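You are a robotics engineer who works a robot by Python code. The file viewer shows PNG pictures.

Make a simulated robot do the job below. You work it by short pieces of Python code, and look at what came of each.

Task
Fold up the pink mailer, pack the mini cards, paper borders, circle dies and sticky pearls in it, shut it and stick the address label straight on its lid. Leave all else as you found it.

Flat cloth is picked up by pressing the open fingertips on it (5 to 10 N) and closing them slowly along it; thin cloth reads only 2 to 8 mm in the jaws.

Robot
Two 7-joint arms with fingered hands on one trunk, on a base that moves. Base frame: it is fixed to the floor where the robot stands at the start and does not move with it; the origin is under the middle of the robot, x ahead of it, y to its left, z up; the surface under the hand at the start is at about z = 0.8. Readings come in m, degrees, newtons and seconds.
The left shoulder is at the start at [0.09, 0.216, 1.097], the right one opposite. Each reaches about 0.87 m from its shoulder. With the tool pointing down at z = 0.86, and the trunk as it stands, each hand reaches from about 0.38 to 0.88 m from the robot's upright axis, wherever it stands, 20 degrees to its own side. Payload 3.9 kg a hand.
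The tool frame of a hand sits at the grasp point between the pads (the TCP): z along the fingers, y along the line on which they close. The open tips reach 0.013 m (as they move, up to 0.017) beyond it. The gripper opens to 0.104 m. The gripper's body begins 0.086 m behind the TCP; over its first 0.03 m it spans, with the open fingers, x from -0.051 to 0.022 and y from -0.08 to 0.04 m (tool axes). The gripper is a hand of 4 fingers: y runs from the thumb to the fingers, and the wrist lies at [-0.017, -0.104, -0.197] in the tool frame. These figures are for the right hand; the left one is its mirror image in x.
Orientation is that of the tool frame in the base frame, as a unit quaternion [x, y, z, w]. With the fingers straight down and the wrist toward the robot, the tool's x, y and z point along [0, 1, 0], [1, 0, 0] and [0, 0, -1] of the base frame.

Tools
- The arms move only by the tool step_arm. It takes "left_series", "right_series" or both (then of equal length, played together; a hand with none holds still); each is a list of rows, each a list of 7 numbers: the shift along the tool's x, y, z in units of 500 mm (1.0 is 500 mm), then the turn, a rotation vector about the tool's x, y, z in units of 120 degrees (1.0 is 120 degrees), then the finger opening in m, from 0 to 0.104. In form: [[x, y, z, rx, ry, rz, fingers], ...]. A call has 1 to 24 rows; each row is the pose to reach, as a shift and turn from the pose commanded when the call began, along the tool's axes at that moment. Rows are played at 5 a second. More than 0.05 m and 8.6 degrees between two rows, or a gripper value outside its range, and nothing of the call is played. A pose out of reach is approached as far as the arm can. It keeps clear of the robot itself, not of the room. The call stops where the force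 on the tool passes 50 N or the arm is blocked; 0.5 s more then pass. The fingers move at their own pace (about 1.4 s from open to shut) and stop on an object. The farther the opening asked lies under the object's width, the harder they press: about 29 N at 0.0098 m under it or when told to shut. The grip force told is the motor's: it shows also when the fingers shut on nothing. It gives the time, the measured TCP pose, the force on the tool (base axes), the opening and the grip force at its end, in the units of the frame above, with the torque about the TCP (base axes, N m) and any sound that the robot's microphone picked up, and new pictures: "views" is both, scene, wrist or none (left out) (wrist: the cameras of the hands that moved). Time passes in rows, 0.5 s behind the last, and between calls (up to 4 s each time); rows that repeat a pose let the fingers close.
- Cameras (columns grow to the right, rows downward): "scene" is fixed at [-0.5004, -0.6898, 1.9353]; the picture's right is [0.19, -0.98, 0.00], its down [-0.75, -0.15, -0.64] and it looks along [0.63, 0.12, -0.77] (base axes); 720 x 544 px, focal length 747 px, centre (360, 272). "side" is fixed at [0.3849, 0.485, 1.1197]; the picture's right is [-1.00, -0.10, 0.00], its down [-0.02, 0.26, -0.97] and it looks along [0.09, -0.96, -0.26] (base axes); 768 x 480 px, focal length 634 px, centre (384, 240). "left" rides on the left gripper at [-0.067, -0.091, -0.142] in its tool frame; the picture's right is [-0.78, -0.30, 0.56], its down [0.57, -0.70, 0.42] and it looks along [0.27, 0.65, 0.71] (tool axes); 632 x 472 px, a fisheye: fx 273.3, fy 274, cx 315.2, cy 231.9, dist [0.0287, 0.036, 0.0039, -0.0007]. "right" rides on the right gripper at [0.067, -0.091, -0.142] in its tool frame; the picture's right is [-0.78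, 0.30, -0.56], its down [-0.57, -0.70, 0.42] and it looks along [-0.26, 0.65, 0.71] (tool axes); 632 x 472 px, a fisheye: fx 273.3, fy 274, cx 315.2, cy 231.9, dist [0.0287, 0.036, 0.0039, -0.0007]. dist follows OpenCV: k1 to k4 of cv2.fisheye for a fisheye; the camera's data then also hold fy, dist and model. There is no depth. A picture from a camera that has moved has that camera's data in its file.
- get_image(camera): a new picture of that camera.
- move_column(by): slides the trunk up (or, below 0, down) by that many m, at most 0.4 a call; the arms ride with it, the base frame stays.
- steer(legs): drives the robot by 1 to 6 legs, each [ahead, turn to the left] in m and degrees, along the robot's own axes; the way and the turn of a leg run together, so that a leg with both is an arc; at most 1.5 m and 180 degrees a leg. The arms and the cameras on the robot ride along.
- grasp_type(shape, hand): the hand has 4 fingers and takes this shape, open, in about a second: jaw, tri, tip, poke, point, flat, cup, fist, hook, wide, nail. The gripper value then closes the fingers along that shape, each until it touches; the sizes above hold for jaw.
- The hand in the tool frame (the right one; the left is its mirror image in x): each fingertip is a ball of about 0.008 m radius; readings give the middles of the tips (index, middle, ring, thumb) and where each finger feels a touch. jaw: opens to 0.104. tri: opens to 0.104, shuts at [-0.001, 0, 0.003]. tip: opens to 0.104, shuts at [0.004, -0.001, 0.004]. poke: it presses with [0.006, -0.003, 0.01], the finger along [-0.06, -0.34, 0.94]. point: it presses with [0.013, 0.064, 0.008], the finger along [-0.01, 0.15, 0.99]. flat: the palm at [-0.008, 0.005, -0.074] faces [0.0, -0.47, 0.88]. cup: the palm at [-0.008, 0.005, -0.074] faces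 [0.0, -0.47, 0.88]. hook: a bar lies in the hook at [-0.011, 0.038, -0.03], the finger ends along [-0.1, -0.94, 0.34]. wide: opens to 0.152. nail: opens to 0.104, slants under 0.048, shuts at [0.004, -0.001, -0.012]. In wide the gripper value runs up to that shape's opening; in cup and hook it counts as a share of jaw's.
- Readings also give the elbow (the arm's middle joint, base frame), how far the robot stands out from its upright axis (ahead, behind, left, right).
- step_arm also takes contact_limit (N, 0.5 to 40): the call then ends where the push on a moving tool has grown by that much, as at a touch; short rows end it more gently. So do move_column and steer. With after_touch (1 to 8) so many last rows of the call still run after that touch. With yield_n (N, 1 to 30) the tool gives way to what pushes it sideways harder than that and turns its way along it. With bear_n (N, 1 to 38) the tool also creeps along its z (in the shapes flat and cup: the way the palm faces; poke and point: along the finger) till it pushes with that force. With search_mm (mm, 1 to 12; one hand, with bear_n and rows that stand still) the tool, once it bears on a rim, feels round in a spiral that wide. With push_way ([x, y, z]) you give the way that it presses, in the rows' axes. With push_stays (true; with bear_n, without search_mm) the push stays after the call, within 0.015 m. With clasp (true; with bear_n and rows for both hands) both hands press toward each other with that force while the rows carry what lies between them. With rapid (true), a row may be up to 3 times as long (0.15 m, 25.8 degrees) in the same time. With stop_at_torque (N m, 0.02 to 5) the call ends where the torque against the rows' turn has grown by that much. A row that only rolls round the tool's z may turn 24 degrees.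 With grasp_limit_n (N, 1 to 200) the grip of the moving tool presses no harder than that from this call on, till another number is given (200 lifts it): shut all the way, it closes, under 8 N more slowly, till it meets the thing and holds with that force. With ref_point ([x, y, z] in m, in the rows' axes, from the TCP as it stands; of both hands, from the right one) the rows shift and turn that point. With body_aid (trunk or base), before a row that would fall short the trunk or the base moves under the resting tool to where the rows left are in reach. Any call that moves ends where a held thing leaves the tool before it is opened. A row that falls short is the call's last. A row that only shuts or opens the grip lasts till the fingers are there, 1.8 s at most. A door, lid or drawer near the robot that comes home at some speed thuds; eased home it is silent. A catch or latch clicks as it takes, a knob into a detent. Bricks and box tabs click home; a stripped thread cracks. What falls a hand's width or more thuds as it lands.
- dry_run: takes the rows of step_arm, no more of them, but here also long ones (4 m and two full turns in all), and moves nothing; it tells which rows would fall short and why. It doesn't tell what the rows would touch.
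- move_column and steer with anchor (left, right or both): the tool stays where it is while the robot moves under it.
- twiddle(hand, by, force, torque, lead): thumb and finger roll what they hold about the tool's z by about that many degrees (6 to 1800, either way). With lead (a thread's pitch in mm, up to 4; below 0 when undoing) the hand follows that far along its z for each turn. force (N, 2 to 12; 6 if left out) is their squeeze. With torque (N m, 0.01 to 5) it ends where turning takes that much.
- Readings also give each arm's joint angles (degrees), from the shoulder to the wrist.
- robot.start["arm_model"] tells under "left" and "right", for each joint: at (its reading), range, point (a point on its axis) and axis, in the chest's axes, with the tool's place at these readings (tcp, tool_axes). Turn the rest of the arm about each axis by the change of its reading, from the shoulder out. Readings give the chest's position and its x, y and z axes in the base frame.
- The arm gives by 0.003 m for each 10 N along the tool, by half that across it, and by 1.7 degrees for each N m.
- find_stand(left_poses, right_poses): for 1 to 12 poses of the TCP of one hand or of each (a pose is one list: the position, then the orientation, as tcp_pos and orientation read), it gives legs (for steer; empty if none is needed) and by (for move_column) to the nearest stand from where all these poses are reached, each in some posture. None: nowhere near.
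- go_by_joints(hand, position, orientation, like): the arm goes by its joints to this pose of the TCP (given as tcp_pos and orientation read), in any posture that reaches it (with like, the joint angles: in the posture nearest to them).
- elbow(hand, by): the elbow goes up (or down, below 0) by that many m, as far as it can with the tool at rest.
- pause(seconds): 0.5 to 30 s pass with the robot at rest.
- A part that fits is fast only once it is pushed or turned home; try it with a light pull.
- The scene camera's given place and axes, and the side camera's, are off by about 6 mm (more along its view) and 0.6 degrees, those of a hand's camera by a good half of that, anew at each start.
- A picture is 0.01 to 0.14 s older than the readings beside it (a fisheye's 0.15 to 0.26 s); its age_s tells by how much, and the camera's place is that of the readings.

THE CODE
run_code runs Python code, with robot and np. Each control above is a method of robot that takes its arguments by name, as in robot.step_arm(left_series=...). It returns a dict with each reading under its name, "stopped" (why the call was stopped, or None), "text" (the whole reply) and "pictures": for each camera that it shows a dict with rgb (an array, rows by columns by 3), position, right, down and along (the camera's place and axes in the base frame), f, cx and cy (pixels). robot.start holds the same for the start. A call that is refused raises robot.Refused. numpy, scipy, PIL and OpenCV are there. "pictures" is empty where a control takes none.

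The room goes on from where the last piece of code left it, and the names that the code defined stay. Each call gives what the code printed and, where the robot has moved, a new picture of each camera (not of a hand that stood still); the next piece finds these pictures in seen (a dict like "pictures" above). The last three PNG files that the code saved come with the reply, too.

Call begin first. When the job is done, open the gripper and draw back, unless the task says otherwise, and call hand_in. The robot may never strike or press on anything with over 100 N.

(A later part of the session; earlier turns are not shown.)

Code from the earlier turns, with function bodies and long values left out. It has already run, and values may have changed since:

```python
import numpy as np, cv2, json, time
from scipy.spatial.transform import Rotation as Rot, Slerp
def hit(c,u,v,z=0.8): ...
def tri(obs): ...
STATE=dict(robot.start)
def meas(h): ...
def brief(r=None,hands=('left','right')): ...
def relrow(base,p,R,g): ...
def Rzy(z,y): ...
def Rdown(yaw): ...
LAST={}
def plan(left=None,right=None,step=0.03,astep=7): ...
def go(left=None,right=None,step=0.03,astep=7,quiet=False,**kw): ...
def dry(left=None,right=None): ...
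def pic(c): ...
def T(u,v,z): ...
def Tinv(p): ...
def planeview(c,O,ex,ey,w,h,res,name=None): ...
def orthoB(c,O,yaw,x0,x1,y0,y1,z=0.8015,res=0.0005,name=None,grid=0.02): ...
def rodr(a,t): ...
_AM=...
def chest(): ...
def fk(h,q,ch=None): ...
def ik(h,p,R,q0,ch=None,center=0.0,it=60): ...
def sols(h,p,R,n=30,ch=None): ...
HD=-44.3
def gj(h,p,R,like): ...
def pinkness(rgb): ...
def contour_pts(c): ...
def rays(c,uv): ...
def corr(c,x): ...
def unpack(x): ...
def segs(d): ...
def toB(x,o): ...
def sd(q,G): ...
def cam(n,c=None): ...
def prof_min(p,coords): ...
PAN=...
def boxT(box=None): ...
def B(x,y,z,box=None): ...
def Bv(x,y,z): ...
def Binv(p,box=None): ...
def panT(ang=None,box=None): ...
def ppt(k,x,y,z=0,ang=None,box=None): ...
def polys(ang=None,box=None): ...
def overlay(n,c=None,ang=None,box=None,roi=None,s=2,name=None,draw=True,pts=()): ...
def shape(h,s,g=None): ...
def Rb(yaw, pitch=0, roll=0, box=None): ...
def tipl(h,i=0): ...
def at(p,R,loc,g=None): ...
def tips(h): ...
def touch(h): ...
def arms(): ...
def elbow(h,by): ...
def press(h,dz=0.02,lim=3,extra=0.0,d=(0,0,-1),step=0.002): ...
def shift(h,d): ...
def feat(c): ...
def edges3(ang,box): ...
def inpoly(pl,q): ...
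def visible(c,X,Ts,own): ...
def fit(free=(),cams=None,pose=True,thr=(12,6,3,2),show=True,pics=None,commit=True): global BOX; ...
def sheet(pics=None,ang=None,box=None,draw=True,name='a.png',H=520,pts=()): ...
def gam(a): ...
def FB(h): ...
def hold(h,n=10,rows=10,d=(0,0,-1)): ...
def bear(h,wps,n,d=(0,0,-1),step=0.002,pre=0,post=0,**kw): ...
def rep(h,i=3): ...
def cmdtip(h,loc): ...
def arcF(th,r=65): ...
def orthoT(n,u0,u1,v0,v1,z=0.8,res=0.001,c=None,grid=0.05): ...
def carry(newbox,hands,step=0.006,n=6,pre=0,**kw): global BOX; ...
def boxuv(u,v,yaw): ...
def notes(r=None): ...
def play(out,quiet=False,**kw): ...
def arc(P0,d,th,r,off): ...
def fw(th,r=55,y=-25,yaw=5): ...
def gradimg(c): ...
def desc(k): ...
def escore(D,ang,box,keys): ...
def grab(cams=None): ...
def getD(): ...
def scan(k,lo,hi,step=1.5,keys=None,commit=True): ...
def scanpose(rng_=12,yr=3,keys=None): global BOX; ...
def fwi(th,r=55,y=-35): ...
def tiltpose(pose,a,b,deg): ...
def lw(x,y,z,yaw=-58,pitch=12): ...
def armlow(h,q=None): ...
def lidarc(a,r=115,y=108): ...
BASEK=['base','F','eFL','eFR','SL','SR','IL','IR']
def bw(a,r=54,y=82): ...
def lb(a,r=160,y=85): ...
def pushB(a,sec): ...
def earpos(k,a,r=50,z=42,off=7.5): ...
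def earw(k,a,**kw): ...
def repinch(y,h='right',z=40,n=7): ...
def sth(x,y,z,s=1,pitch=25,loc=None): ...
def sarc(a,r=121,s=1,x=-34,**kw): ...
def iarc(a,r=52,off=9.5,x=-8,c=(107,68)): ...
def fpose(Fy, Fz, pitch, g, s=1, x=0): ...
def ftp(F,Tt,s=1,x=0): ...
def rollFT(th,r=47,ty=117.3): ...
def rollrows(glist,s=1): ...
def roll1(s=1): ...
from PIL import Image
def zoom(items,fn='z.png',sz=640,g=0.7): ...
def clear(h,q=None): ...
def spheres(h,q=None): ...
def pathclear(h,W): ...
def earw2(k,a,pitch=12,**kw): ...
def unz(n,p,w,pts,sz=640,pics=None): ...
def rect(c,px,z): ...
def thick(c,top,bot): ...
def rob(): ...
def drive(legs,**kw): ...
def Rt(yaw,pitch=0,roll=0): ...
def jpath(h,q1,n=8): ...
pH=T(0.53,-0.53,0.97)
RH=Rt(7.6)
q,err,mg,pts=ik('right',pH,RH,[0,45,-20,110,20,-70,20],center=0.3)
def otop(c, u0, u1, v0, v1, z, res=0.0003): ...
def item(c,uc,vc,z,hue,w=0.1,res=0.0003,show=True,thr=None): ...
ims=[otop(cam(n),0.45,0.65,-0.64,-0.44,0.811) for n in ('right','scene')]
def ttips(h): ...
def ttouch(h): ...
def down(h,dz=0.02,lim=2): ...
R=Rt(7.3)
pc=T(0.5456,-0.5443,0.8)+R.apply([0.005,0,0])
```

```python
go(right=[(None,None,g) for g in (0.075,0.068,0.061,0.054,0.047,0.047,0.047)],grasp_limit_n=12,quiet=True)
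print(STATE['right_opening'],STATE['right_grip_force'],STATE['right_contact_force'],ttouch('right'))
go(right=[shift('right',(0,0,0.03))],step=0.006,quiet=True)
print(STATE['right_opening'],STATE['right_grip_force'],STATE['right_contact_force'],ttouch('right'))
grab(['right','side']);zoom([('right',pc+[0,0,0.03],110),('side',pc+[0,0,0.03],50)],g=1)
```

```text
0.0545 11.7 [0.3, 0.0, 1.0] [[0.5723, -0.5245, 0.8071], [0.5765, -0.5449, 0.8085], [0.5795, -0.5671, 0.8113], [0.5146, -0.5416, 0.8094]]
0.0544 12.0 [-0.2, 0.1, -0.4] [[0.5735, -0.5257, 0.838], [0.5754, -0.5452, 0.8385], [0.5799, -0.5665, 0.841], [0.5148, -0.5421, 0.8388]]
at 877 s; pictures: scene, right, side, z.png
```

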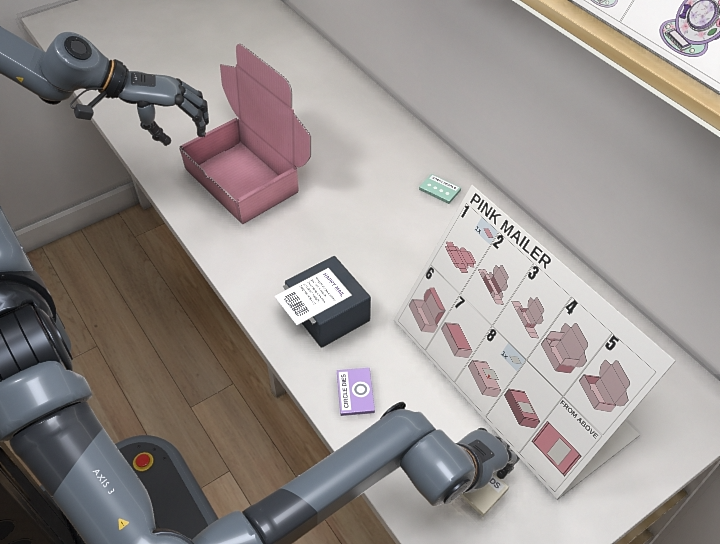

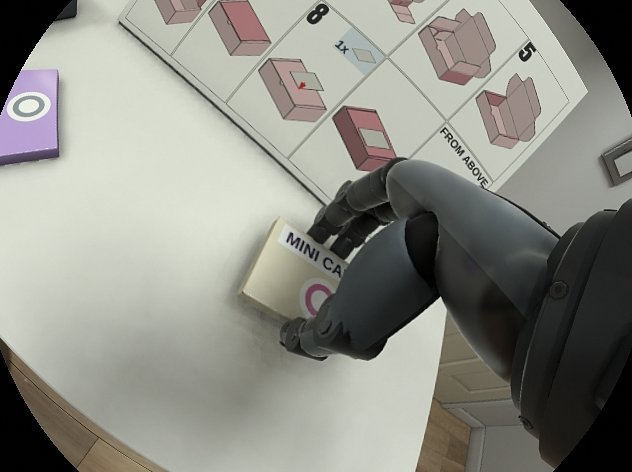

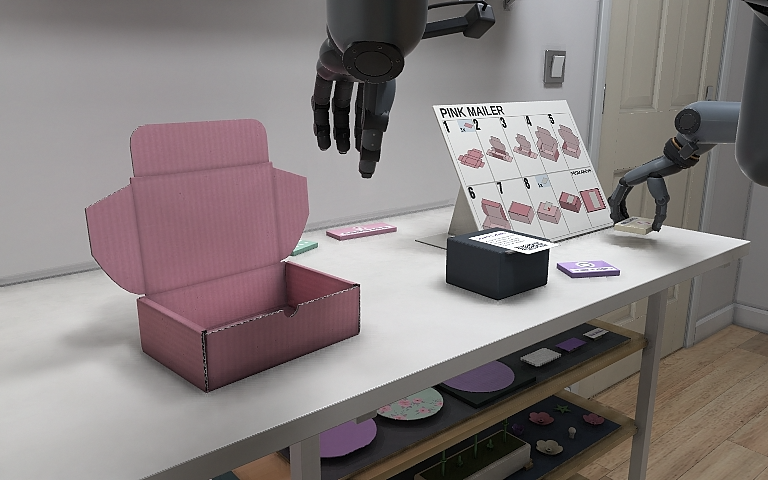

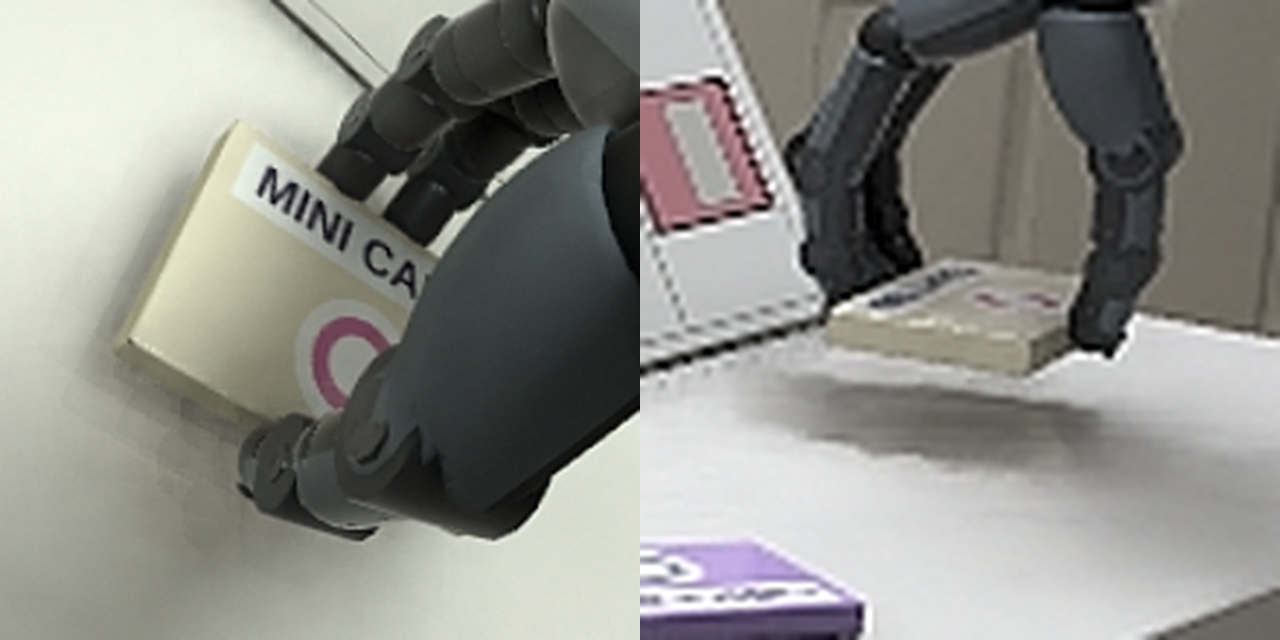

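```python
go(right=[(T(0.53,-0.53,0.96),Rt(7))],left=[(T(0.46,0.44,1.06),Rt(5,10))],step=0.025,quiet=True)
go(right=[(T(0.54,-0.28,0.96),Rt(15))],step=0.025,quiet=True);print(STATE['right_joint angles'],STATE['left_joint angles'],STATE['right_opening'])
drive([[0,25]])
Rp=Rb(0,0)
W=[(B(0,5,150),Rp),(B(0,5,20),Rp)]
print(dry(right=W)['text']);pathclear('right',W)
```

```text
[11.6, 62.0, -16.2, 126.6, 48.0, -70.6, 30.1] [30.0, 144.0, -67.0, 131.0, 9.9, 1.5, 110.0] 0.0546
robot u,v,hd (np.float64(0.005), np.float64(-0.013), 25.5) None []
every row is in reach
right fingertips at the last pose, as now bent (base frame): [[0.651, -0.229, 0.816], [0.639, -0.246, 0.816], [0.626, -0.264, 0.82], [0.59, -0.192, 0.817]]
[56, 15, -53, 81, 18, -94, 79] err 0.000 mg 21 {'disp': 0.145, 'sheet': 0.298, 'table': 0.213, 'wall': 0.435}
[50, 12, -61, 68, 12, -79, 84] err 0.000 mg 35 {'disp': 0.105, 'sheet': 0.305, 'table': 0.09, 'wall': 0.435}
at 884 s; pictures: scene, right, left, side
```

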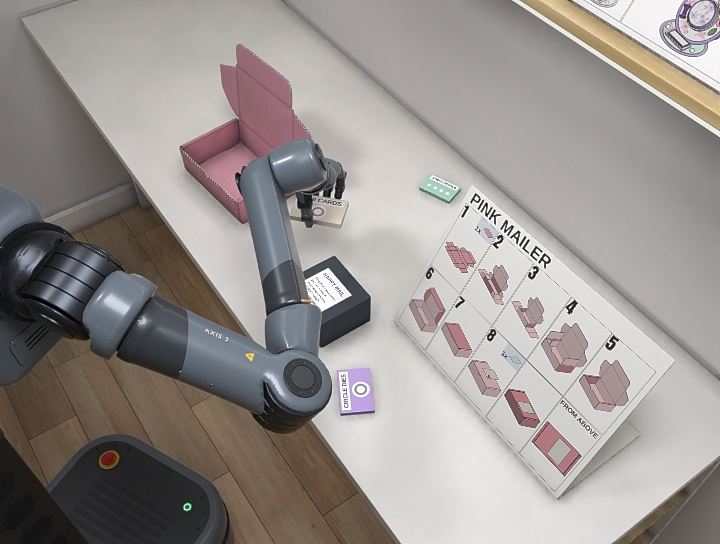

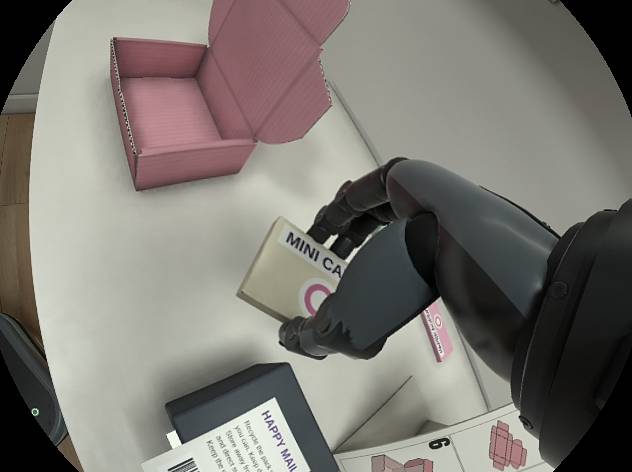

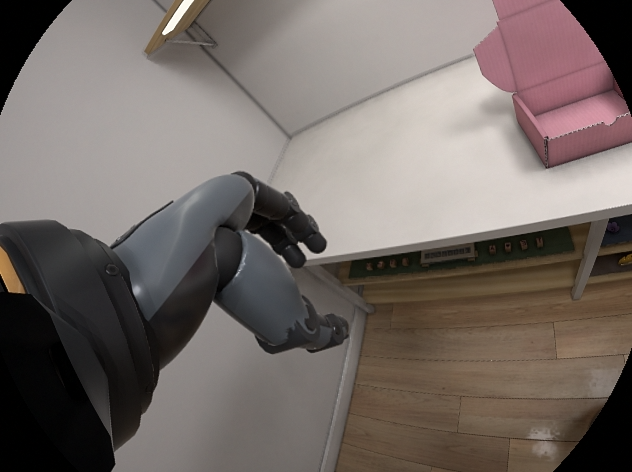

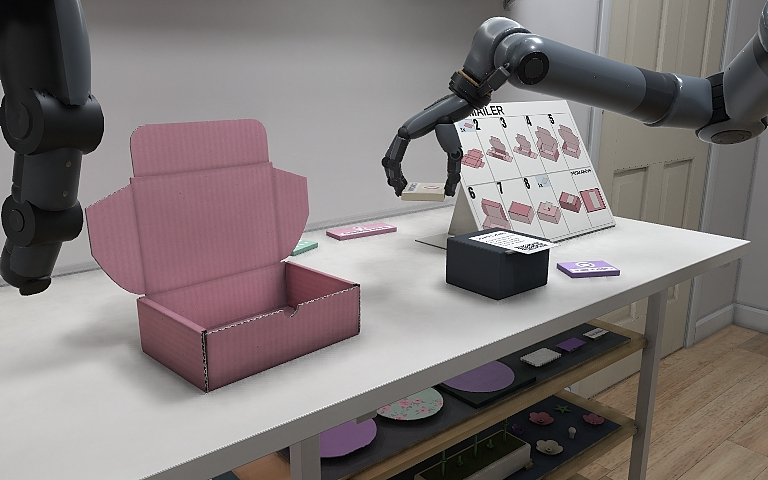

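```python
go(right=[(B(-20,-170,150),Rb(15,0)),(B(-3,5,140),Rb(0,0))],step=0.025,quiet=True)
grab(['right','side','scene']);scanpose(5,2,keys=BASEK);fit(['F','B','lid'],thr=(4,3,2),pics=LAST['pics'],show=False)
go(right=[(B(0,5,90),Rb(0,0)),(B(0,5,26),Rb(0,0))],step=0.012,quiet=True,contact_limit=3);print(tips('right'),FB('right'),LAST['r']['stopped'],clear('right'))
down('right',0.016,1.5);print(tips('right'))
```

```text
scanpose d [ 1.3 -4.4  0.9] score [266, 266, 266, 266] u,v [0.5979 0.2709] yaw -38.0
fit rms 0.90 inl [(542, 700), (294, 700), (85, 700)] box u,v [0.5984 0.2716] yaw -38.9 d [ 0.8  0.1 -0.9] {'F': (85.4, 0.4), 'B': (86.6, 0.5), 'lid': (-0.4, 0.6)}
[[ 33.2  16.1  20.1]
 [ 34.5  -5.2  20. ]
 [ 36.1 -26.8  24.7]
 [-36.9   6.5  21.2]] [-0.3 -0.5  0.2] None {'disp': 0.105, 'sheet': 0.308, 'table': 0.096, 'wall': 0.432}
contact [0.0, 0.1, 0.6] tcp [0.5974 0.2772 0.8153] [[0.6266, 0.2901, 0.8112], [0.6292, 0.269, 0.8113], [0.6319, 0.2472, 0.8144], [0.5676, 0.2741, 0.8115]]
[[ 33.8  15.7  11.4]
 [ 35.1  -5.6  11.3]
 [ 36.7 -27.2  16. ]
 [-36.3   6.1  12.5]]
at 894 s; pictures: scene, right, side
```

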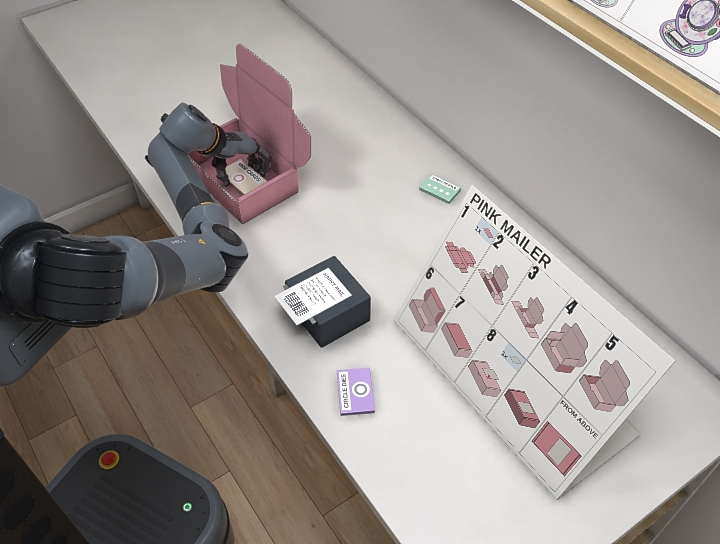

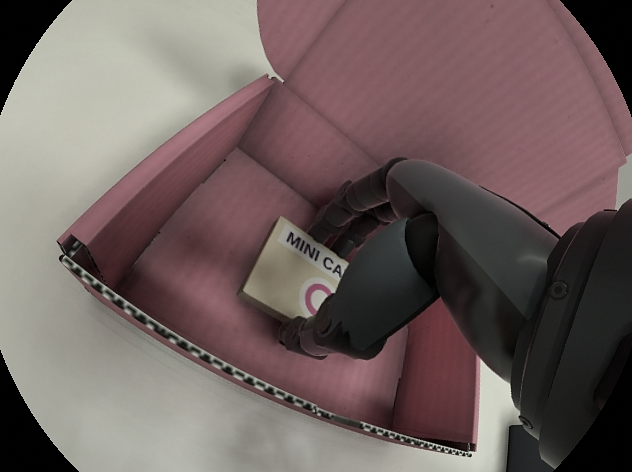

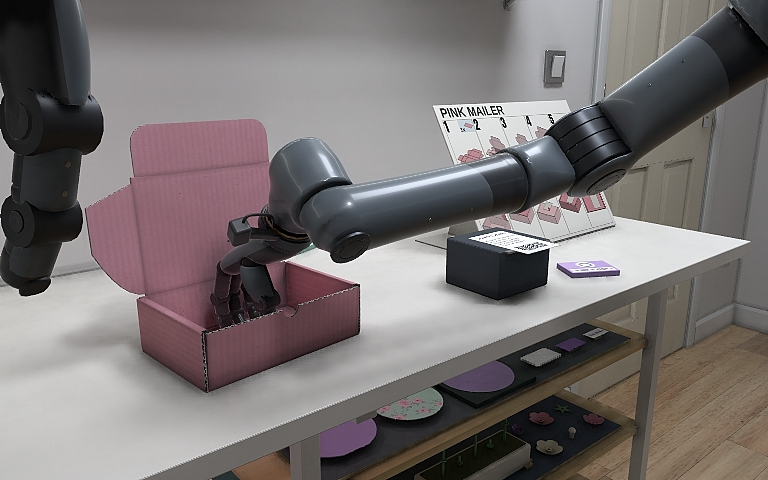

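```python
go(right=[(None,None,g) for g in (0.055,0.063,0.071)],quiet=True);print(STATE['right_opening'],FB('right'))
go(right=[(B(0,5,60),Rb(0,0)),(B(-8,5,150),Rb(0,0))],step=0.015,quiet=True)
P1=grab(['right','scene','side'])
go(right=[(B(-20,-190,160),Rb(15,5))],quiet=True)
W=[(T(0.76,0.02,0.99),Rt(5,20),0.075)]
pathclear('right',W)
go(right=W,quiet=True);print(STATE['right_joint angles'],clear('right'))
ims=[otop(cam(n),0.70,1.05,-0.35,0.10,0.808,0.0007) for n in ('right','side')]
Image.fromarray(np.hstack(ims)).save('a.png');print(ims[0].shape)
```

```text
0.073 [-0.2  0.5  1.4]
[31, 47, -32, 100, 7, -71, 63] err 0.000 mg 44 {'disp': 0.123, 'sheet': 0.18, 'table': 0.193, 'wall': 0.304}
[31.4, 47.3, -32.2, 100.4, 7.1, -70.4, 64.0] {'disp': 0.124, 'sheet': 0.178, 'table': 0.194, 'wall': 0.303}
(501, 643, 3)
at 902 s; pictures: scene, right, side, a.png
```

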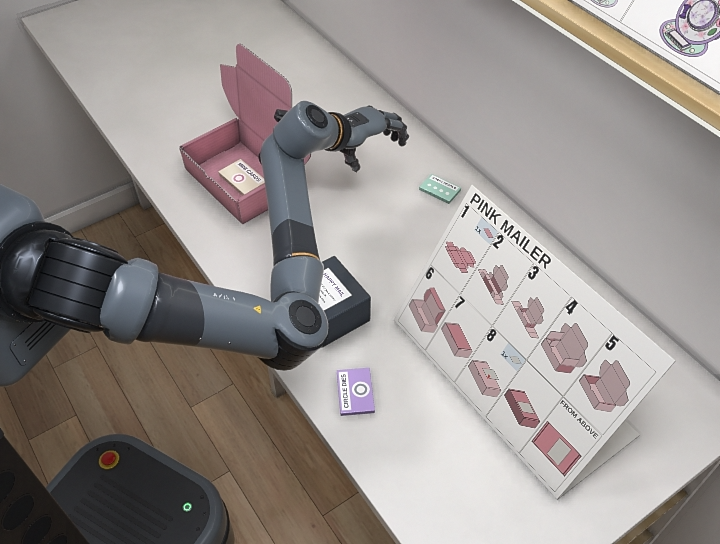

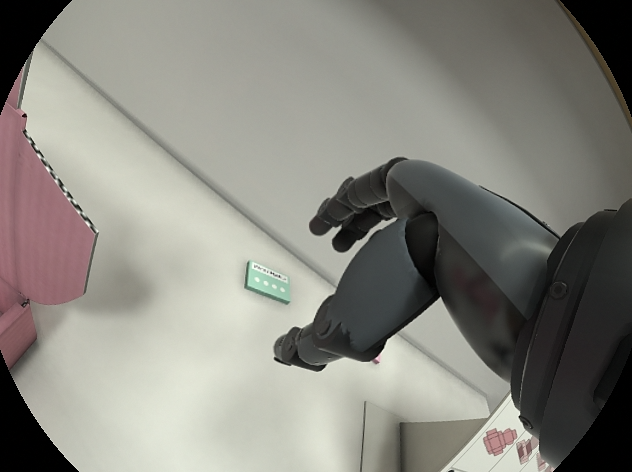

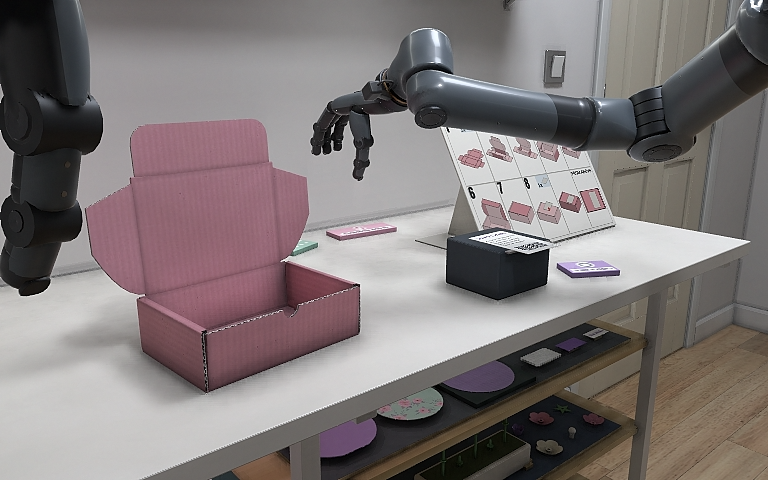

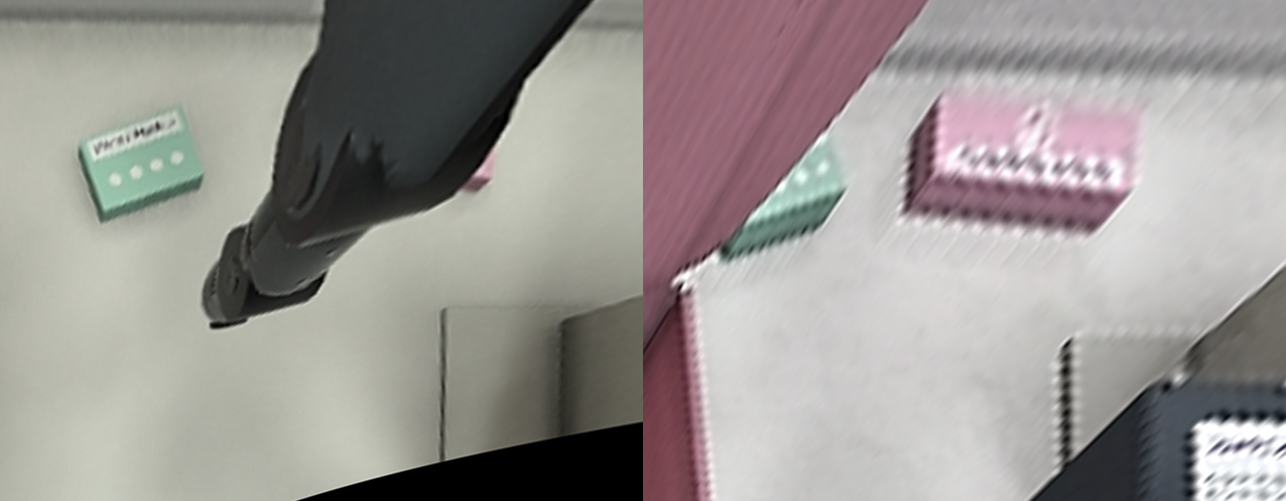

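```python
cs,cd=cam('scene'),cam('side')
X,e=tri([(cs,473,185),(cd,433,105)]);print('top left',Tinv(X).round(3),e)
X2,e=tri([(cs,675,362),(cd,565,100)]);print('top right',Tinv(X2).round(3),e)
print('bottom left',Tinv(hit(cs,395,322,0.803)).round(3),'bottom right',Tinv(hit(cs,558,497,0.803)).round(3))
print(STATE['chest position'],STATE['stands out'],_AM['right']['rg'].T)
```

```text
top left [ 0.79  -0.219  1.065] [0.00020699813227400567, 0.00020699813227426984]
top right [ 0.791 -0.635  1.063] [0.0009230896700116429, 0.0009230896700117096]
bottom left [ 0.64  -0.221  0.803] bottom right [ 0.646 -0.634  0.803]
[-0.0054, -0.0157, 1.2056] [0.752, 0.238, 0.524, 0.49] [[ -66.  -23. -147.    2. -164. -115. -172.]
 [ 170.  147.  147.  144.  164.  115.  172.]]
at 902 s; pictures: none, as the robot has not moved
```

```python
SHEET=np.array([T(0.64+0.15*t,v,0.8+0.267*t) for t in np.linspace(0,1,16) for v in np.arange(-0.635,-0.21,0.0197)]+[T(u,-0.29,z) for u in np.arange(0.70,0.84,0.02) for z in np.arange(0.8,1.05,0.02) if z<0.8+(u-0.64)*1.78 and z<1.06-(u-0.78)*5])
def lidpts():
    P=[]
    for k in ('lid','tuck','wL','wR','B','F','SL','SR'):
        poly=np.array(PAN[k][3],float);M=panT()[k]
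        for a,b in zip(poly,np.roll(poly,-1,0)):
            for t in np.linspace(0,1,max(2,int(np.linalg.norm(b-a)/15)),endpoint=False):
                q=a+(b-a)*t;P.append((M@[q[0]/1000,q[1]/1000,0,1])[:3])
        c=poly.mean(0)
        for a in poly: 
            for t in (0,0.33,0.66): q=c+(a-c)*t;P.append((M@[q[0]/1000,q[1]/1000,0,1])[:3])
    return np.array(P)
def spheres(h,q=None,ch=None):
    p,R,pts,axs=fk(h,q if q is not None else STATE[h+'_joint angles'],ch);s=1 if h=='left' else -1
    a=s*axs[5];w=pts[5]
    S=[(w-0.03*a,0.045),(w+0.09*a,0.042),(w+0.04*a,0.042),(pts[6],0.042),(pts[4],0.05)]
    S+=[(pts[3]+(w-pts[3])*t,r) for t,r in ((0,.065),(.15,.055),(.3,.052),(.45,.05),(.6,.048),(.8,.046))]
    S+=[(pts[1]+(pts[3]-pts[1])*t,0.06) for t in (.4,.6,.8)]
    S+=[(p+R@[-s*0.067,-0.091,-0.142],0.025),(p+R@[s*0.012,-0.04,-0.11],0.04),(p+R@[s*0.015,-0.075,-0.16],0.04)]
    return S
def clear(h,q=None,ch=None,LP=None):
    out={};S=spheres(h,q,ch);LP=lidpts() if LP is None else LP
    def dbox(c,lo,hi): return np.linalg.norm(np.maximum(0,np.maximum(np.array(lo)-c,c-np.array(hi))))
    out['disp']=min(dbox(Tinv(c),(0.46,-0.2,0.8),(0.615,-0.07,0.875))-r for c,r in S)
    out['sheet']=min(np.linalg.norm(SHEET-c,axis=1).min()-r for c,r in S)
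    out['box']=min(np.linalg.norm(LP-c,axis=1).min()-r for c,r in S)
    out['table']=min(c[2]-r-0.8 if Tinv(c)[0]>0.36 else 1 for c,r in S)
    out['wall']=min(1.03-Tinv(c)[0]-r for c,r in S)
    return {k:round(float(v),3) for k,v in out.items()}
def chs(u,v,hd,z=1.206): return (T(u,v,z),Rot.from_euler('z',HD+hd,degrees=True).as_matrix())
LP=lidpts()
for h,pv,roll in (('right',-0.125,0),('left',-0.15,0)):
  for (u,v,hd) in ((0.12,-0.02,0),(0.10,-0.02,15),(0.10,-0.02,-15),(0.12,0.15,0),(0.12,0.27,0),(0.12,-0.2,0)):
    for z in (1.206,1.32):
        ch=chs(u,v,hd,z);best=None
        for q0 in ([30,45,-40,80,10,-70,60],[40,70,-20,70,60,-70,20],[45,20,-70,70,0,-70,80],[60,90,0,60,80,-60,0],[45,5,0,60,0,-90,0]):
            q,err,mg,pts=ik(h,T(0.943,pv,0.812),Rt(-4.5,0,roll),q0,ch)
            if err<1e-3:
                c=clear(h,q,ch,LP);m=min(c['sheet'],c['box'],c['disp'])
                if best is None or m>best[0]: best=(m,q.round().tolist(),c)
        print(h,u,v,hd,z,best)
```

```text
right 0.12 -0.02 0 1.206 None
right 0.12 -0.02 0 1.32 None
right 0.1 -0.02 15 1.206 (0.038, [62.0, 13.0, -1.0, 13.0, -1.0, -41.0, 29.0], {'disp': 0.127, 'sheet': 0.038, 'box': 0.174, 'table': 0.082, 'wall': 0.088})
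right 0.1 -0.02 15 1.32 None
right 0.1 -0.02 -15 1.206 None
right 0.1 -0.02 -15 1.32 None
right 0.12 0.15 0 1.206 None
right 0.12 0.15 0 1.32 None
right 0.12 0.27 0 1.206 None
right 0.12 0.27 0 1.32 None
right 0.12 -0.2 0 1.206 None
right 0.12 -0.2 0 1.32 None
left 0.12 -0.02 0 1.206 None
left 0.12 -0.02 0 1.32 None
left 0.1 -0.02 15 1.206 None
left 0.1 -0.02 15 1.32 None
left 0.1 -0.02 -15 1.206 None
left 0.1 -0.02 -15 1.32 None
left 0.12 0.15 0 1.206 None
left 0.12 0.15 0 1.32 None
left 0.12 0.27 0 1.206 None
left 0.12 0.27 0 1.32 None
left 0.12 -0.2 0 1.206 None
left 0.12 -0.2 0 1.32 None
at 902 s; pictures: none, as the robot has not moved
```

```python
print(Tinv(fk('right',STATE['right_joint angles'])[2][1]))
for h,pv,roll in (('right',-0.125,0),('right',-0.15,0)):
  for (u,v,hd) in ((0.06,0.04,45),(0.06,0.08,60),(0.06,0.14,60),(0.07,0.03,35)):
    for z in (1.08,1.14,1.206):
        ch=chs(u,v,hd,z);best=None
        for q0 in ([30,45,-40,80,10,-70,60],[40,70,-20,70,60,-70,20],[45,20,-70,70,0,-70,80],[60,90,0,60,80,-60,0],[45,5,0,60,0,-90,0]):
            q,err,mg,pts=ik(h,T(0.943,pv,0.812),Rt(-4.5,0,roll),q0,ch)
            if err<1e-3:
                c=clear(h,q,ch,LP);m=min(c['sheet'],c['box'],c['disp'])
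                if best is None or m>best[0]: best=(m,q.round().astype(int).tolist(),c)
        print(pv,u,v,hd,z,best)
# base outline from the scene picture
cs=cam('scene')
for z in (0.03,0.2,0.3):
    x,y,hd=STATE['robot x, y, heading'];Rr=Rot.from_euler('z',-hd,degrees=True)
    print(z,[Rr.apply(hit(cs,u,v,z)-[x,y,0])[:2].round(3).tolist() for u,v in ((100,436),(125,434),(165,462),(205,497),(222,525),(228,540),(47,478))])
```

```text
[ 0.1747 -0.1813  1.2086]
-0.125 0.06 0.04 45 1.08 (0.022, [7, 77, -7, 71, 54, -56, 43], {'disp': 0.077, 'sheet': 0.022, 'box': 0.176, 'table': 0.082, 'wall': 0.088})
-0.125 0.06 0.04 45 1.14 (0.028, [9, 64, -1, 65, 42, -55, 37], {'disp': 0.075, 'sheet': 0.028, 'box': 0.175, 'table': 0.082, 'wall': 0.088})
-0.125 0.06 0.04 45 1.206 (0.046, [26, 36, 37, 49, 6, -55, 10], {'disp': 0.069, 'sheet': 0.046, 'box': 0.181, 'table': 0.082, 'wall': 0.088})
-0.125 0.06 0.08 60 1.08 (0.034, [-35, 72, 33, 70, 60, -52, 33], {'disp': 0.083, 'sheet': 0.034, 'box': 0.174, 'table': 0.082, 'wall': 0.088})
-0.125 0.06 0.08 60 1.14 (0.041, [-9, 53, 44, 63, 33, -61, 15], {'disp': 0.041, 'sheet': 0.047, 'box': 0.179, 'table': 0.082, 'wall': 0.088})
-0.125 0.06 0.08 60 1.206 (0.047, [-5, 50, 41, 53, 32, -52, 13], {'disp': 0.083, 'sheet': 0.047, 'box': 0.18, 'table': 0.082, 'wall': 0.088})
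-0.125 0.06 0.14 60 1.08 (0.045, [-34, 71, 37, 62, 64, -52, 21], {'disp': 0.079, 'sheet': 0.045, 'box': 0.176, 'table': 0.082, 'wall': 0.088})
-0.125 0.06 0.14 60 1.14 (0.048, [-30, 71, 26, 57, 66, -43, 22], {'disp': 0.115, 'sheet': 0.048, 'box': 0.176, 'table': 0.082, 'wall': 0.088})
-0.125 0.06 0.14 60 1.206 (0.049, [-21, 80, -10, 47, 91, -26, 21], {'disp': 0.164, 'sheet': 0.049, 'box': 0.176, 'table': 0.082, 'wall': 0.088})
-0.125 0.07 0.03 35 1.08 (0.015, [34, 75, -37, 70, 55, -55, 49], {'disp': 0.088, 'sheet': 0.015, 'box': 0.179, 'table': 0.082, 'wall': 0.088})
-0.125 0.07 0.03 35 1.14 (0.025, [36, 30, 27, 55, 1, -65, 13], {'disp': 0.025, 'sheet': 0.047, 'box': 0.18, 'table': 0.082, 'wall': 0.088})
-0.125 0.07 0.03 35 1.206 (0.047, [35, 30, 25, 45, 2, -54, 14], {'disp': 0.074, 'sheet': 0.047, 'box': 0.179, 'table': 0.082, 'wall': 0.088})
-0.15 0.06 0.04 45 1.08 (0.005, [6, 70, 4, 69, 48, -60, 35], {'disp': 0.051, 'sheet': 0.005, 'box': 0.196, 'table': 0.082, 'wall': 0.088})
-0.15 0.06 0.04 45 1.14 (0.022, [26, 38, 41, 57, 6, -65, 6], {'disp': 0.022, 'sheet': 0.031, 'box': 0.19, 'table': 0.082, 'wall': 0.088})
-0.15 0.06 0.04 45 1.206 (0.03, [25, 38, 39, 48, 8, -55, 7], {'disp': 0.073, 'sheet': 0.03, 'box': 0.194, 'table': 0.082, 'wall': 0.088})
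-0.15 0.06 0.08 60 1.08 (0.014, [-35, 72, 35, 67, 62, -52, 28], {'disp': 0.082, 'sheet': 0.014, 'box': 0.195, 'table': 0.082, 'wall': 0.088})
-0.15 0.06 0.08 60 1.14 (0.03, [7, 48, 63, 56, 15, -65, -3], {'disp': 0.03, 'sheet': 0.031, 'box': 0.158, 'table': 0.082, 'wall': 0.088})
-0.15 0.06 0.08 60 1.206 (0.031, [-5, 52, 43, 49, 34, -51, 8], {'disp': 0.088, 'sheet': 0.031, 'box': 0.199, 'table': 0.082, 'wall': 0.088})
-0.15 0.06 0.14 60 1.08 (0.028, [5, 57, 70, 50, 18, -70, -10], {'disp': 0.028, 'sheet': 0.029, 'box': 0.122, 'table': 0.082, 'wall': 0.088})
-0.15 0.06 0.14 60 1.14 (0.031, [-8, 58, 53, 48, 38, -58, 0], {'disp': 0.065, 'sheet': 0.031, 'box': 0.169, 'table': 0.082, 'wall': 0.088})
-0.15 0.06 0.14 60 1.206 (0.032, [-17, 77, -8, 39, 96, -29, 9], {'disp': 0.16, 'sheet': 0.032, 'box': 0.202, 'table': 0.082, 'wall': 0.088})
-0.15 0.07 0.03 35 1.08 (0.0, [26, 67, -18, 68, 47, -60, 39], {'disp': 0.06, 'sheet': 0.0, 'box': 0.197, 'table': 0.082, 'wall': 0.088})
-0.15 0.07 0.03 35 1.14 (0.026, [35, 32, 29, 55, 3, -64, 10], {'disp': 0.027, 'sheet': 0.026, 'box': 0.202, 'table': 0.082, 'wall': 0.088})
-0.15 0.07 0.03 35 1.206 (0.025, [34, 31, 27, 45, 4, -54, 11], {'disp': 0.076, 'sheet': 0.025, 'box': 0.201, 'table': 0.082, 'wall': 0.088})
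0.03 [[0.246, 0.303], [0.285, 0.247], [0.273, 0.097], [0.246, -0.057], [0.206, -0.139], [0.182, -0.175], [0.083, 0.343]]
0.2 [[0.202, 0.205], [0.237, 0.153], [0.226, 0.017], [0.201, -0.123], [0.166, -0.198], [0.144, -0.231], [0.053, 0.241]]
0.3 [[0.176, 0.147], [0.209, 0.098], [0.198, -0.03], [0.175, -0.162], [0.141, -0.233], [0.121, -0.263], [0.036, 0.181]]
at 902 s; pictures: none, as the robot has not moved
```

```python
go(right=[(T(0.72,-0.01,1.0),Rt(10,10))],quiet=True)
drive([[0,32.5]],anchor='right');print(STATE['right_joint angles'],clear('right'),Tinv(meas('right')[0]))
drive([[0.15,0]],anchor='right');print(STATE['right_joint angles'],clear('right'),Tinv(meas('right')[0]),Tinv(STATE['right_elbow']))
```

```text
robot u,v,hd (np.float64(0.006), np.float64(-0.017), 57.9) None []
[-33.8, 51.4, 33.9, 127.4, 27.8, -74.2, 51.5] {'disp': 0.159, 'sheet': 0.187, 'box': 0.162, 'table': 0.202, 'wall': 0.327} [ 0.7193 -0.0113  0.9988]
robot u,v,hd (np.float64(0.091), np.float64(0.113), 57.5) None []
[-55.0, 28.4, 51.0, 142.3, 36.9, -66.0, 35.4] {'disp': 0.175, 'sheet': 0.189, 'box': 0.161, 'table': 0.238, 'wall': 0.328} [ 0.7208 -0.0104  1.0004] [ 0.2926 -0.2124  1.0715]
at 912 s; pictures: scene, right, left, side
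```

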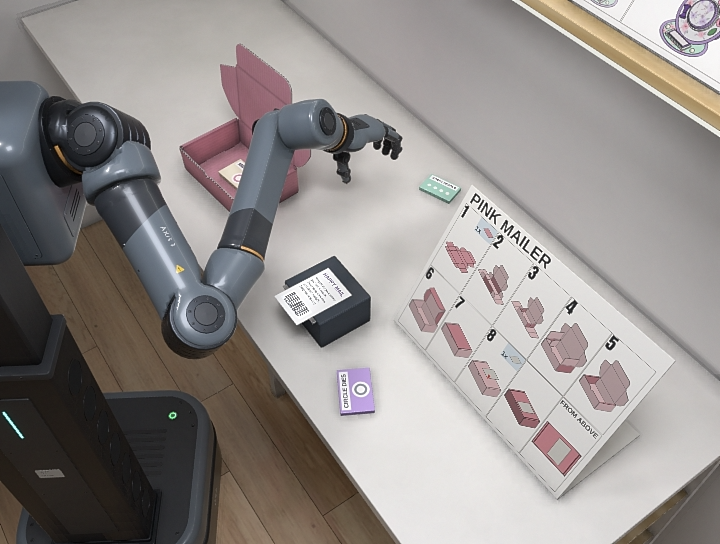

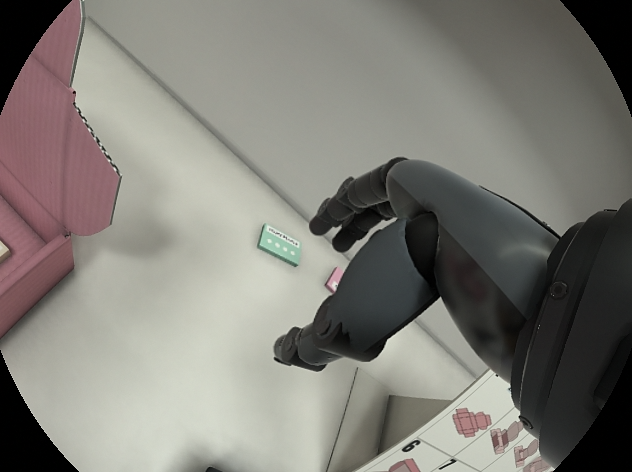

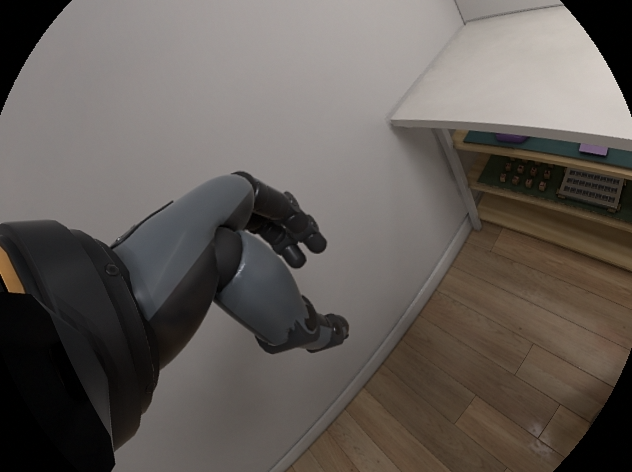

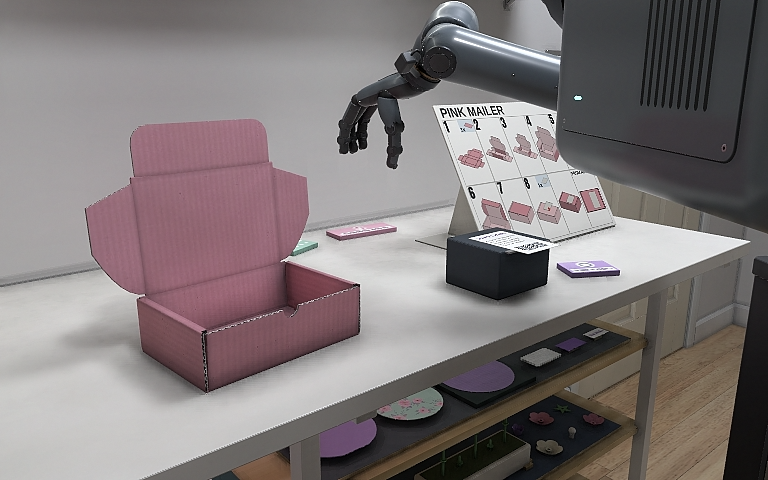

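```python
cl=cam('left');print('table corner',Tinv(hit(cl,391,120,0.8)).round(3),'floor line',Tinv(hit(cl,420,325,0.0)).round(3),'left hand',Tinv(meas('left')[0]).round(3),Tinv(STATE['left_elbow']).round(3))
W=[(T(0.85,-0.05,0.96),Rt(-2,3),0.075),(T(0.925,-0.11,0.90),Rt(-4.5,0),0.075)]
pathclear('right',W+[(T(0.943,-0.125,0.812),Rt(-4.5))])
go(right=W[:1],step=0.02,quiet=True);print(STATE['right_joint angles'],clear('right'))
```

```text
table corner [0.414 1.156 0.8  ] floor line [0.025 1.139 0.   ] left hand [-0.056  0.738  1.061] [-0.255  0.351  1.414]
[-40, 49, 46, 109, 39, -69, 40] err 0.000 mg 26 {'disp': 0.142, 'sheet': 0.122, 'box': 0.136, 'table': 0.213, 'wall': 0.186}
[-30, 57, 38, 80, 45, -58, 30] err 0.000 mg 36 {'disp': 0.145, 'sheet': 0.049, 'box': 0.171, 'table': 0.17, 'wall': 0.106}
[-20, 56, 28, 62, 46, -46, 24] err 0.000 mg 46 {'disp': 0.106, 'sheet': 0.044, 'box': 0.175, 'table': 0.082, 'wall': 0.088}
[-36.7, 45.6, 47.1, 109.6, 37.4, -71.3, 36.5] {'disp': 0.125, 'sheet': 0.12, 'box': 0.139, 'table': 0.195, 'wall': 0.188}
at 914 s; pictures: scene, right, side
```

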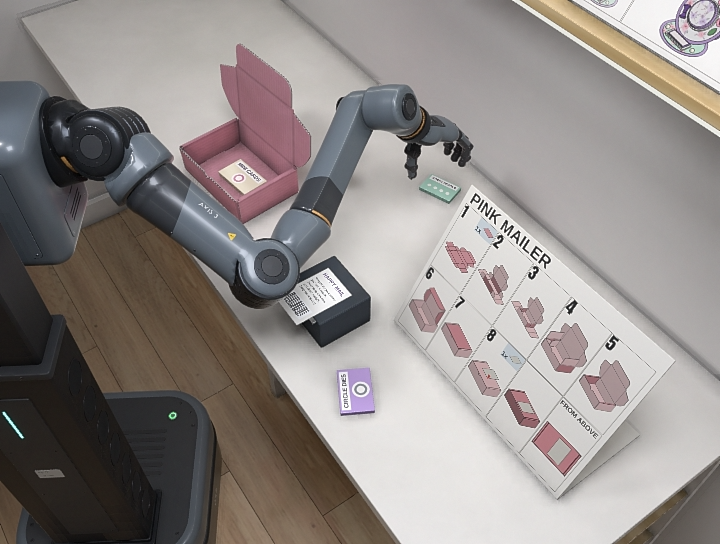

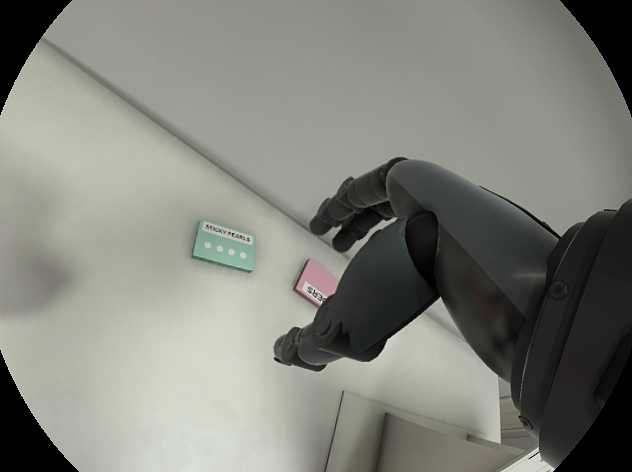

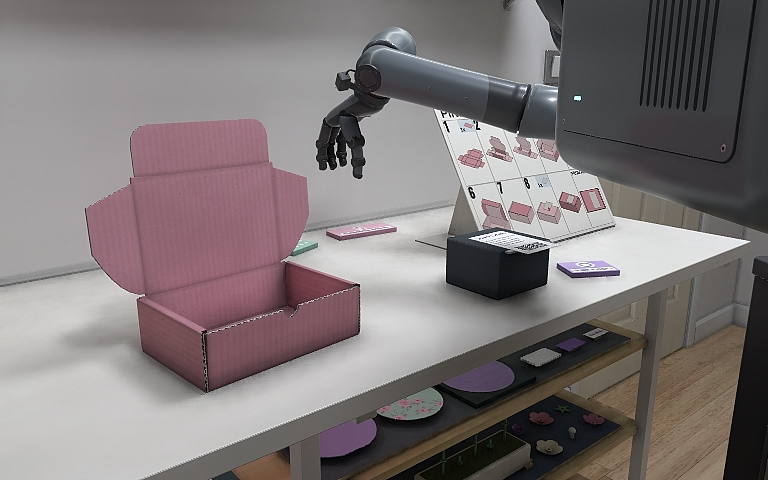

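```python
def gridimg(im,u0,u1,v0,v1,res,step=0.02):
    im=np.ascontiguousarray(im)
    for u in np.arange(np.ceil(u0/step)*step,u1,step):
        r=int(round((u1-u)/res));cv2.putText(im,'%d'%round(u*1000),(2,r+4),0,0.4,(0,0,255),1)
        for v in np.arange(np.ceil(v0/step)*step,v1,step): cv2.drawMarker(im,(int(round((v1-v)/res)),r),(0,0,255),cv2.MARKER_CROSS,5,1)
    for v in np.arange(np.ceil(v0/step)*step,v1,step): cv2.putText(im,'%d'%round(v*1000),(int(round((v1-v)/res))-13,12),0,0.36,(0,0,255),1)
    return im
c0=cam('right')
go(right=[(T(0.92,-0.10,0.885),Rt(-4.5,0),0.075)],step=0.015,quiet=True);print(STATE['right_joint angles'],clear('right'))
c1=cam('right')
ims=[gridimg(otop(c,0.88,1.05,-0.25,0.07,0.809,0.0003),0.88,1.05,-0.25,0.07,0.0003) for c in (c0,c1)]
Image.fromarray(np.vstack(ims)).save('a.png');print(ims[0].shape)
```

```text
[-26.3, 51.8, 39.4, 82.2, 39.5, -60.3, 29.0] {'disp': 0.119, 'sheet': 0.05, 'box': 0.152, 'table': 0.155, 'wall': 0.115}
(567, 1067, 3)
at 916 s; pictures: scene, right, side, a.png
```

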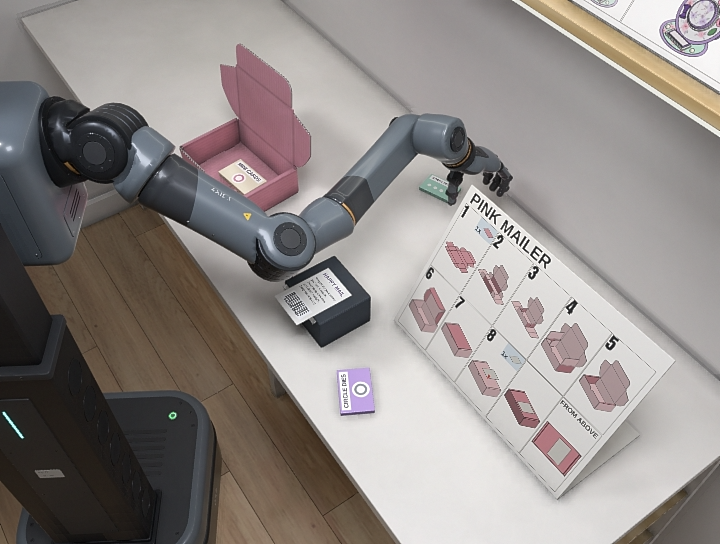

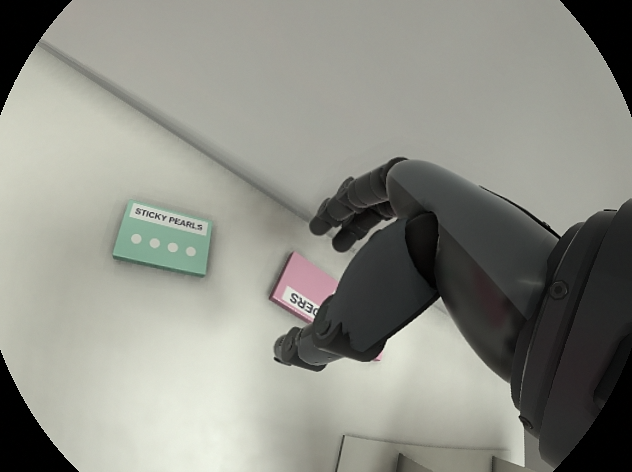

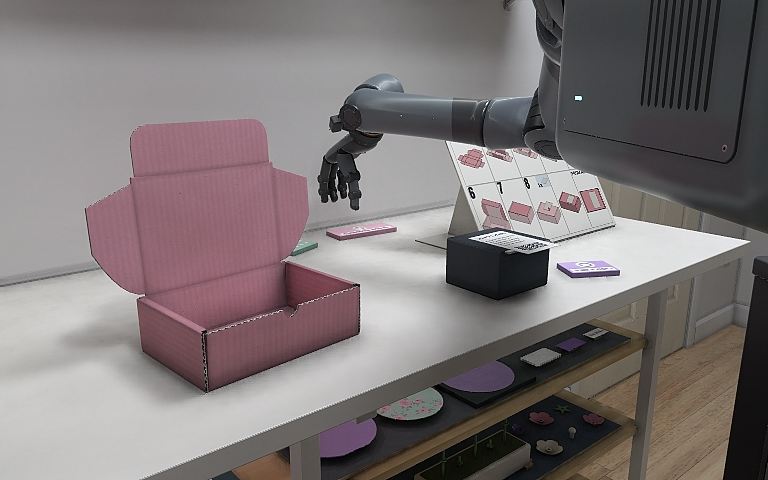

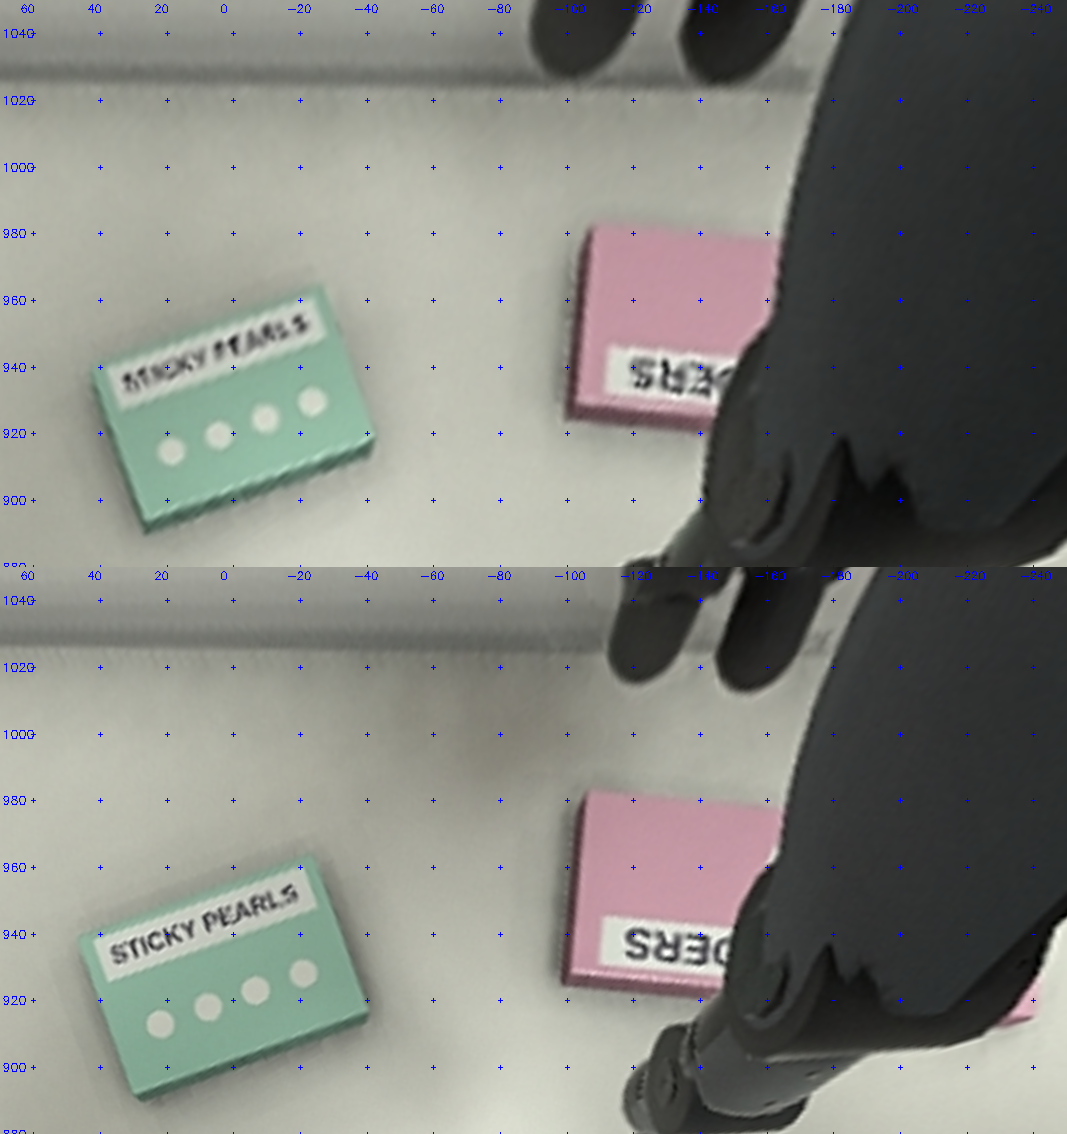

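```python
R=Rt(-5.3,-1);pc=T(0.9535,-0.132,0.8)
go(right=[(pc+[0,0,0.06],R,0.071)],step=0.012,quiet=True);print(clear('right'))
go(right=[(pc+[0,0,0.028],R,0.071)],step=0.008,quiet=True,contact_limit=3);print(LAST['r']['stopped'],clear('right'))
go(right=[(pc+[0,0,0.024],R,0.071)],step=0.008,quiet=True);print(ttips('right'),clear('right'),STATE['right_joint angles'])
down('right',0.016);print(ttips('right'))
grab(['right','side']);zoom([('right',pc,110),('side',pc,50)],g=1)
```

```text
{'disp': 0.127, 'sheet': 0.039, 'box': 0.197, 'table': 0.132, 'wall': 0.076}
None {'disp': 0.109, 'sheet': 0.043, 'box': 0.188, 'table': 0.1, 'wall': 0.078}
[[ 0.9962 -0.1245  0.8206]
 [ 0.9932 -0.1464  0.82  ]
 [ 0.9925 -0.168   0.824 ]
 [ 0.9079 -0.1269  0.8226]] {'disp': 0.107, 'sheet': 0.043, 'box': 0.188, 'table': 0.096, 'wall': 0.078} [-15.4, 55.4, 32.6, 59.2, 43.2, -50.2, 19.8]
contact [0.9, -0.6, 0.5] tcp [ 0.952  -0.132   0.8126] [None, [0.9942, -0.1472, 0.7996], None, None]
[[ 0.9962 -0.1254  0.8081]
 [ 0.9932 -0.1473  0.8075]
 [ 0.9925 -0.1688  0.8115]
 [ 0.9079 -0.1277  0.8099]]
at 922 s; pictures: scene, right, side, z.png
```

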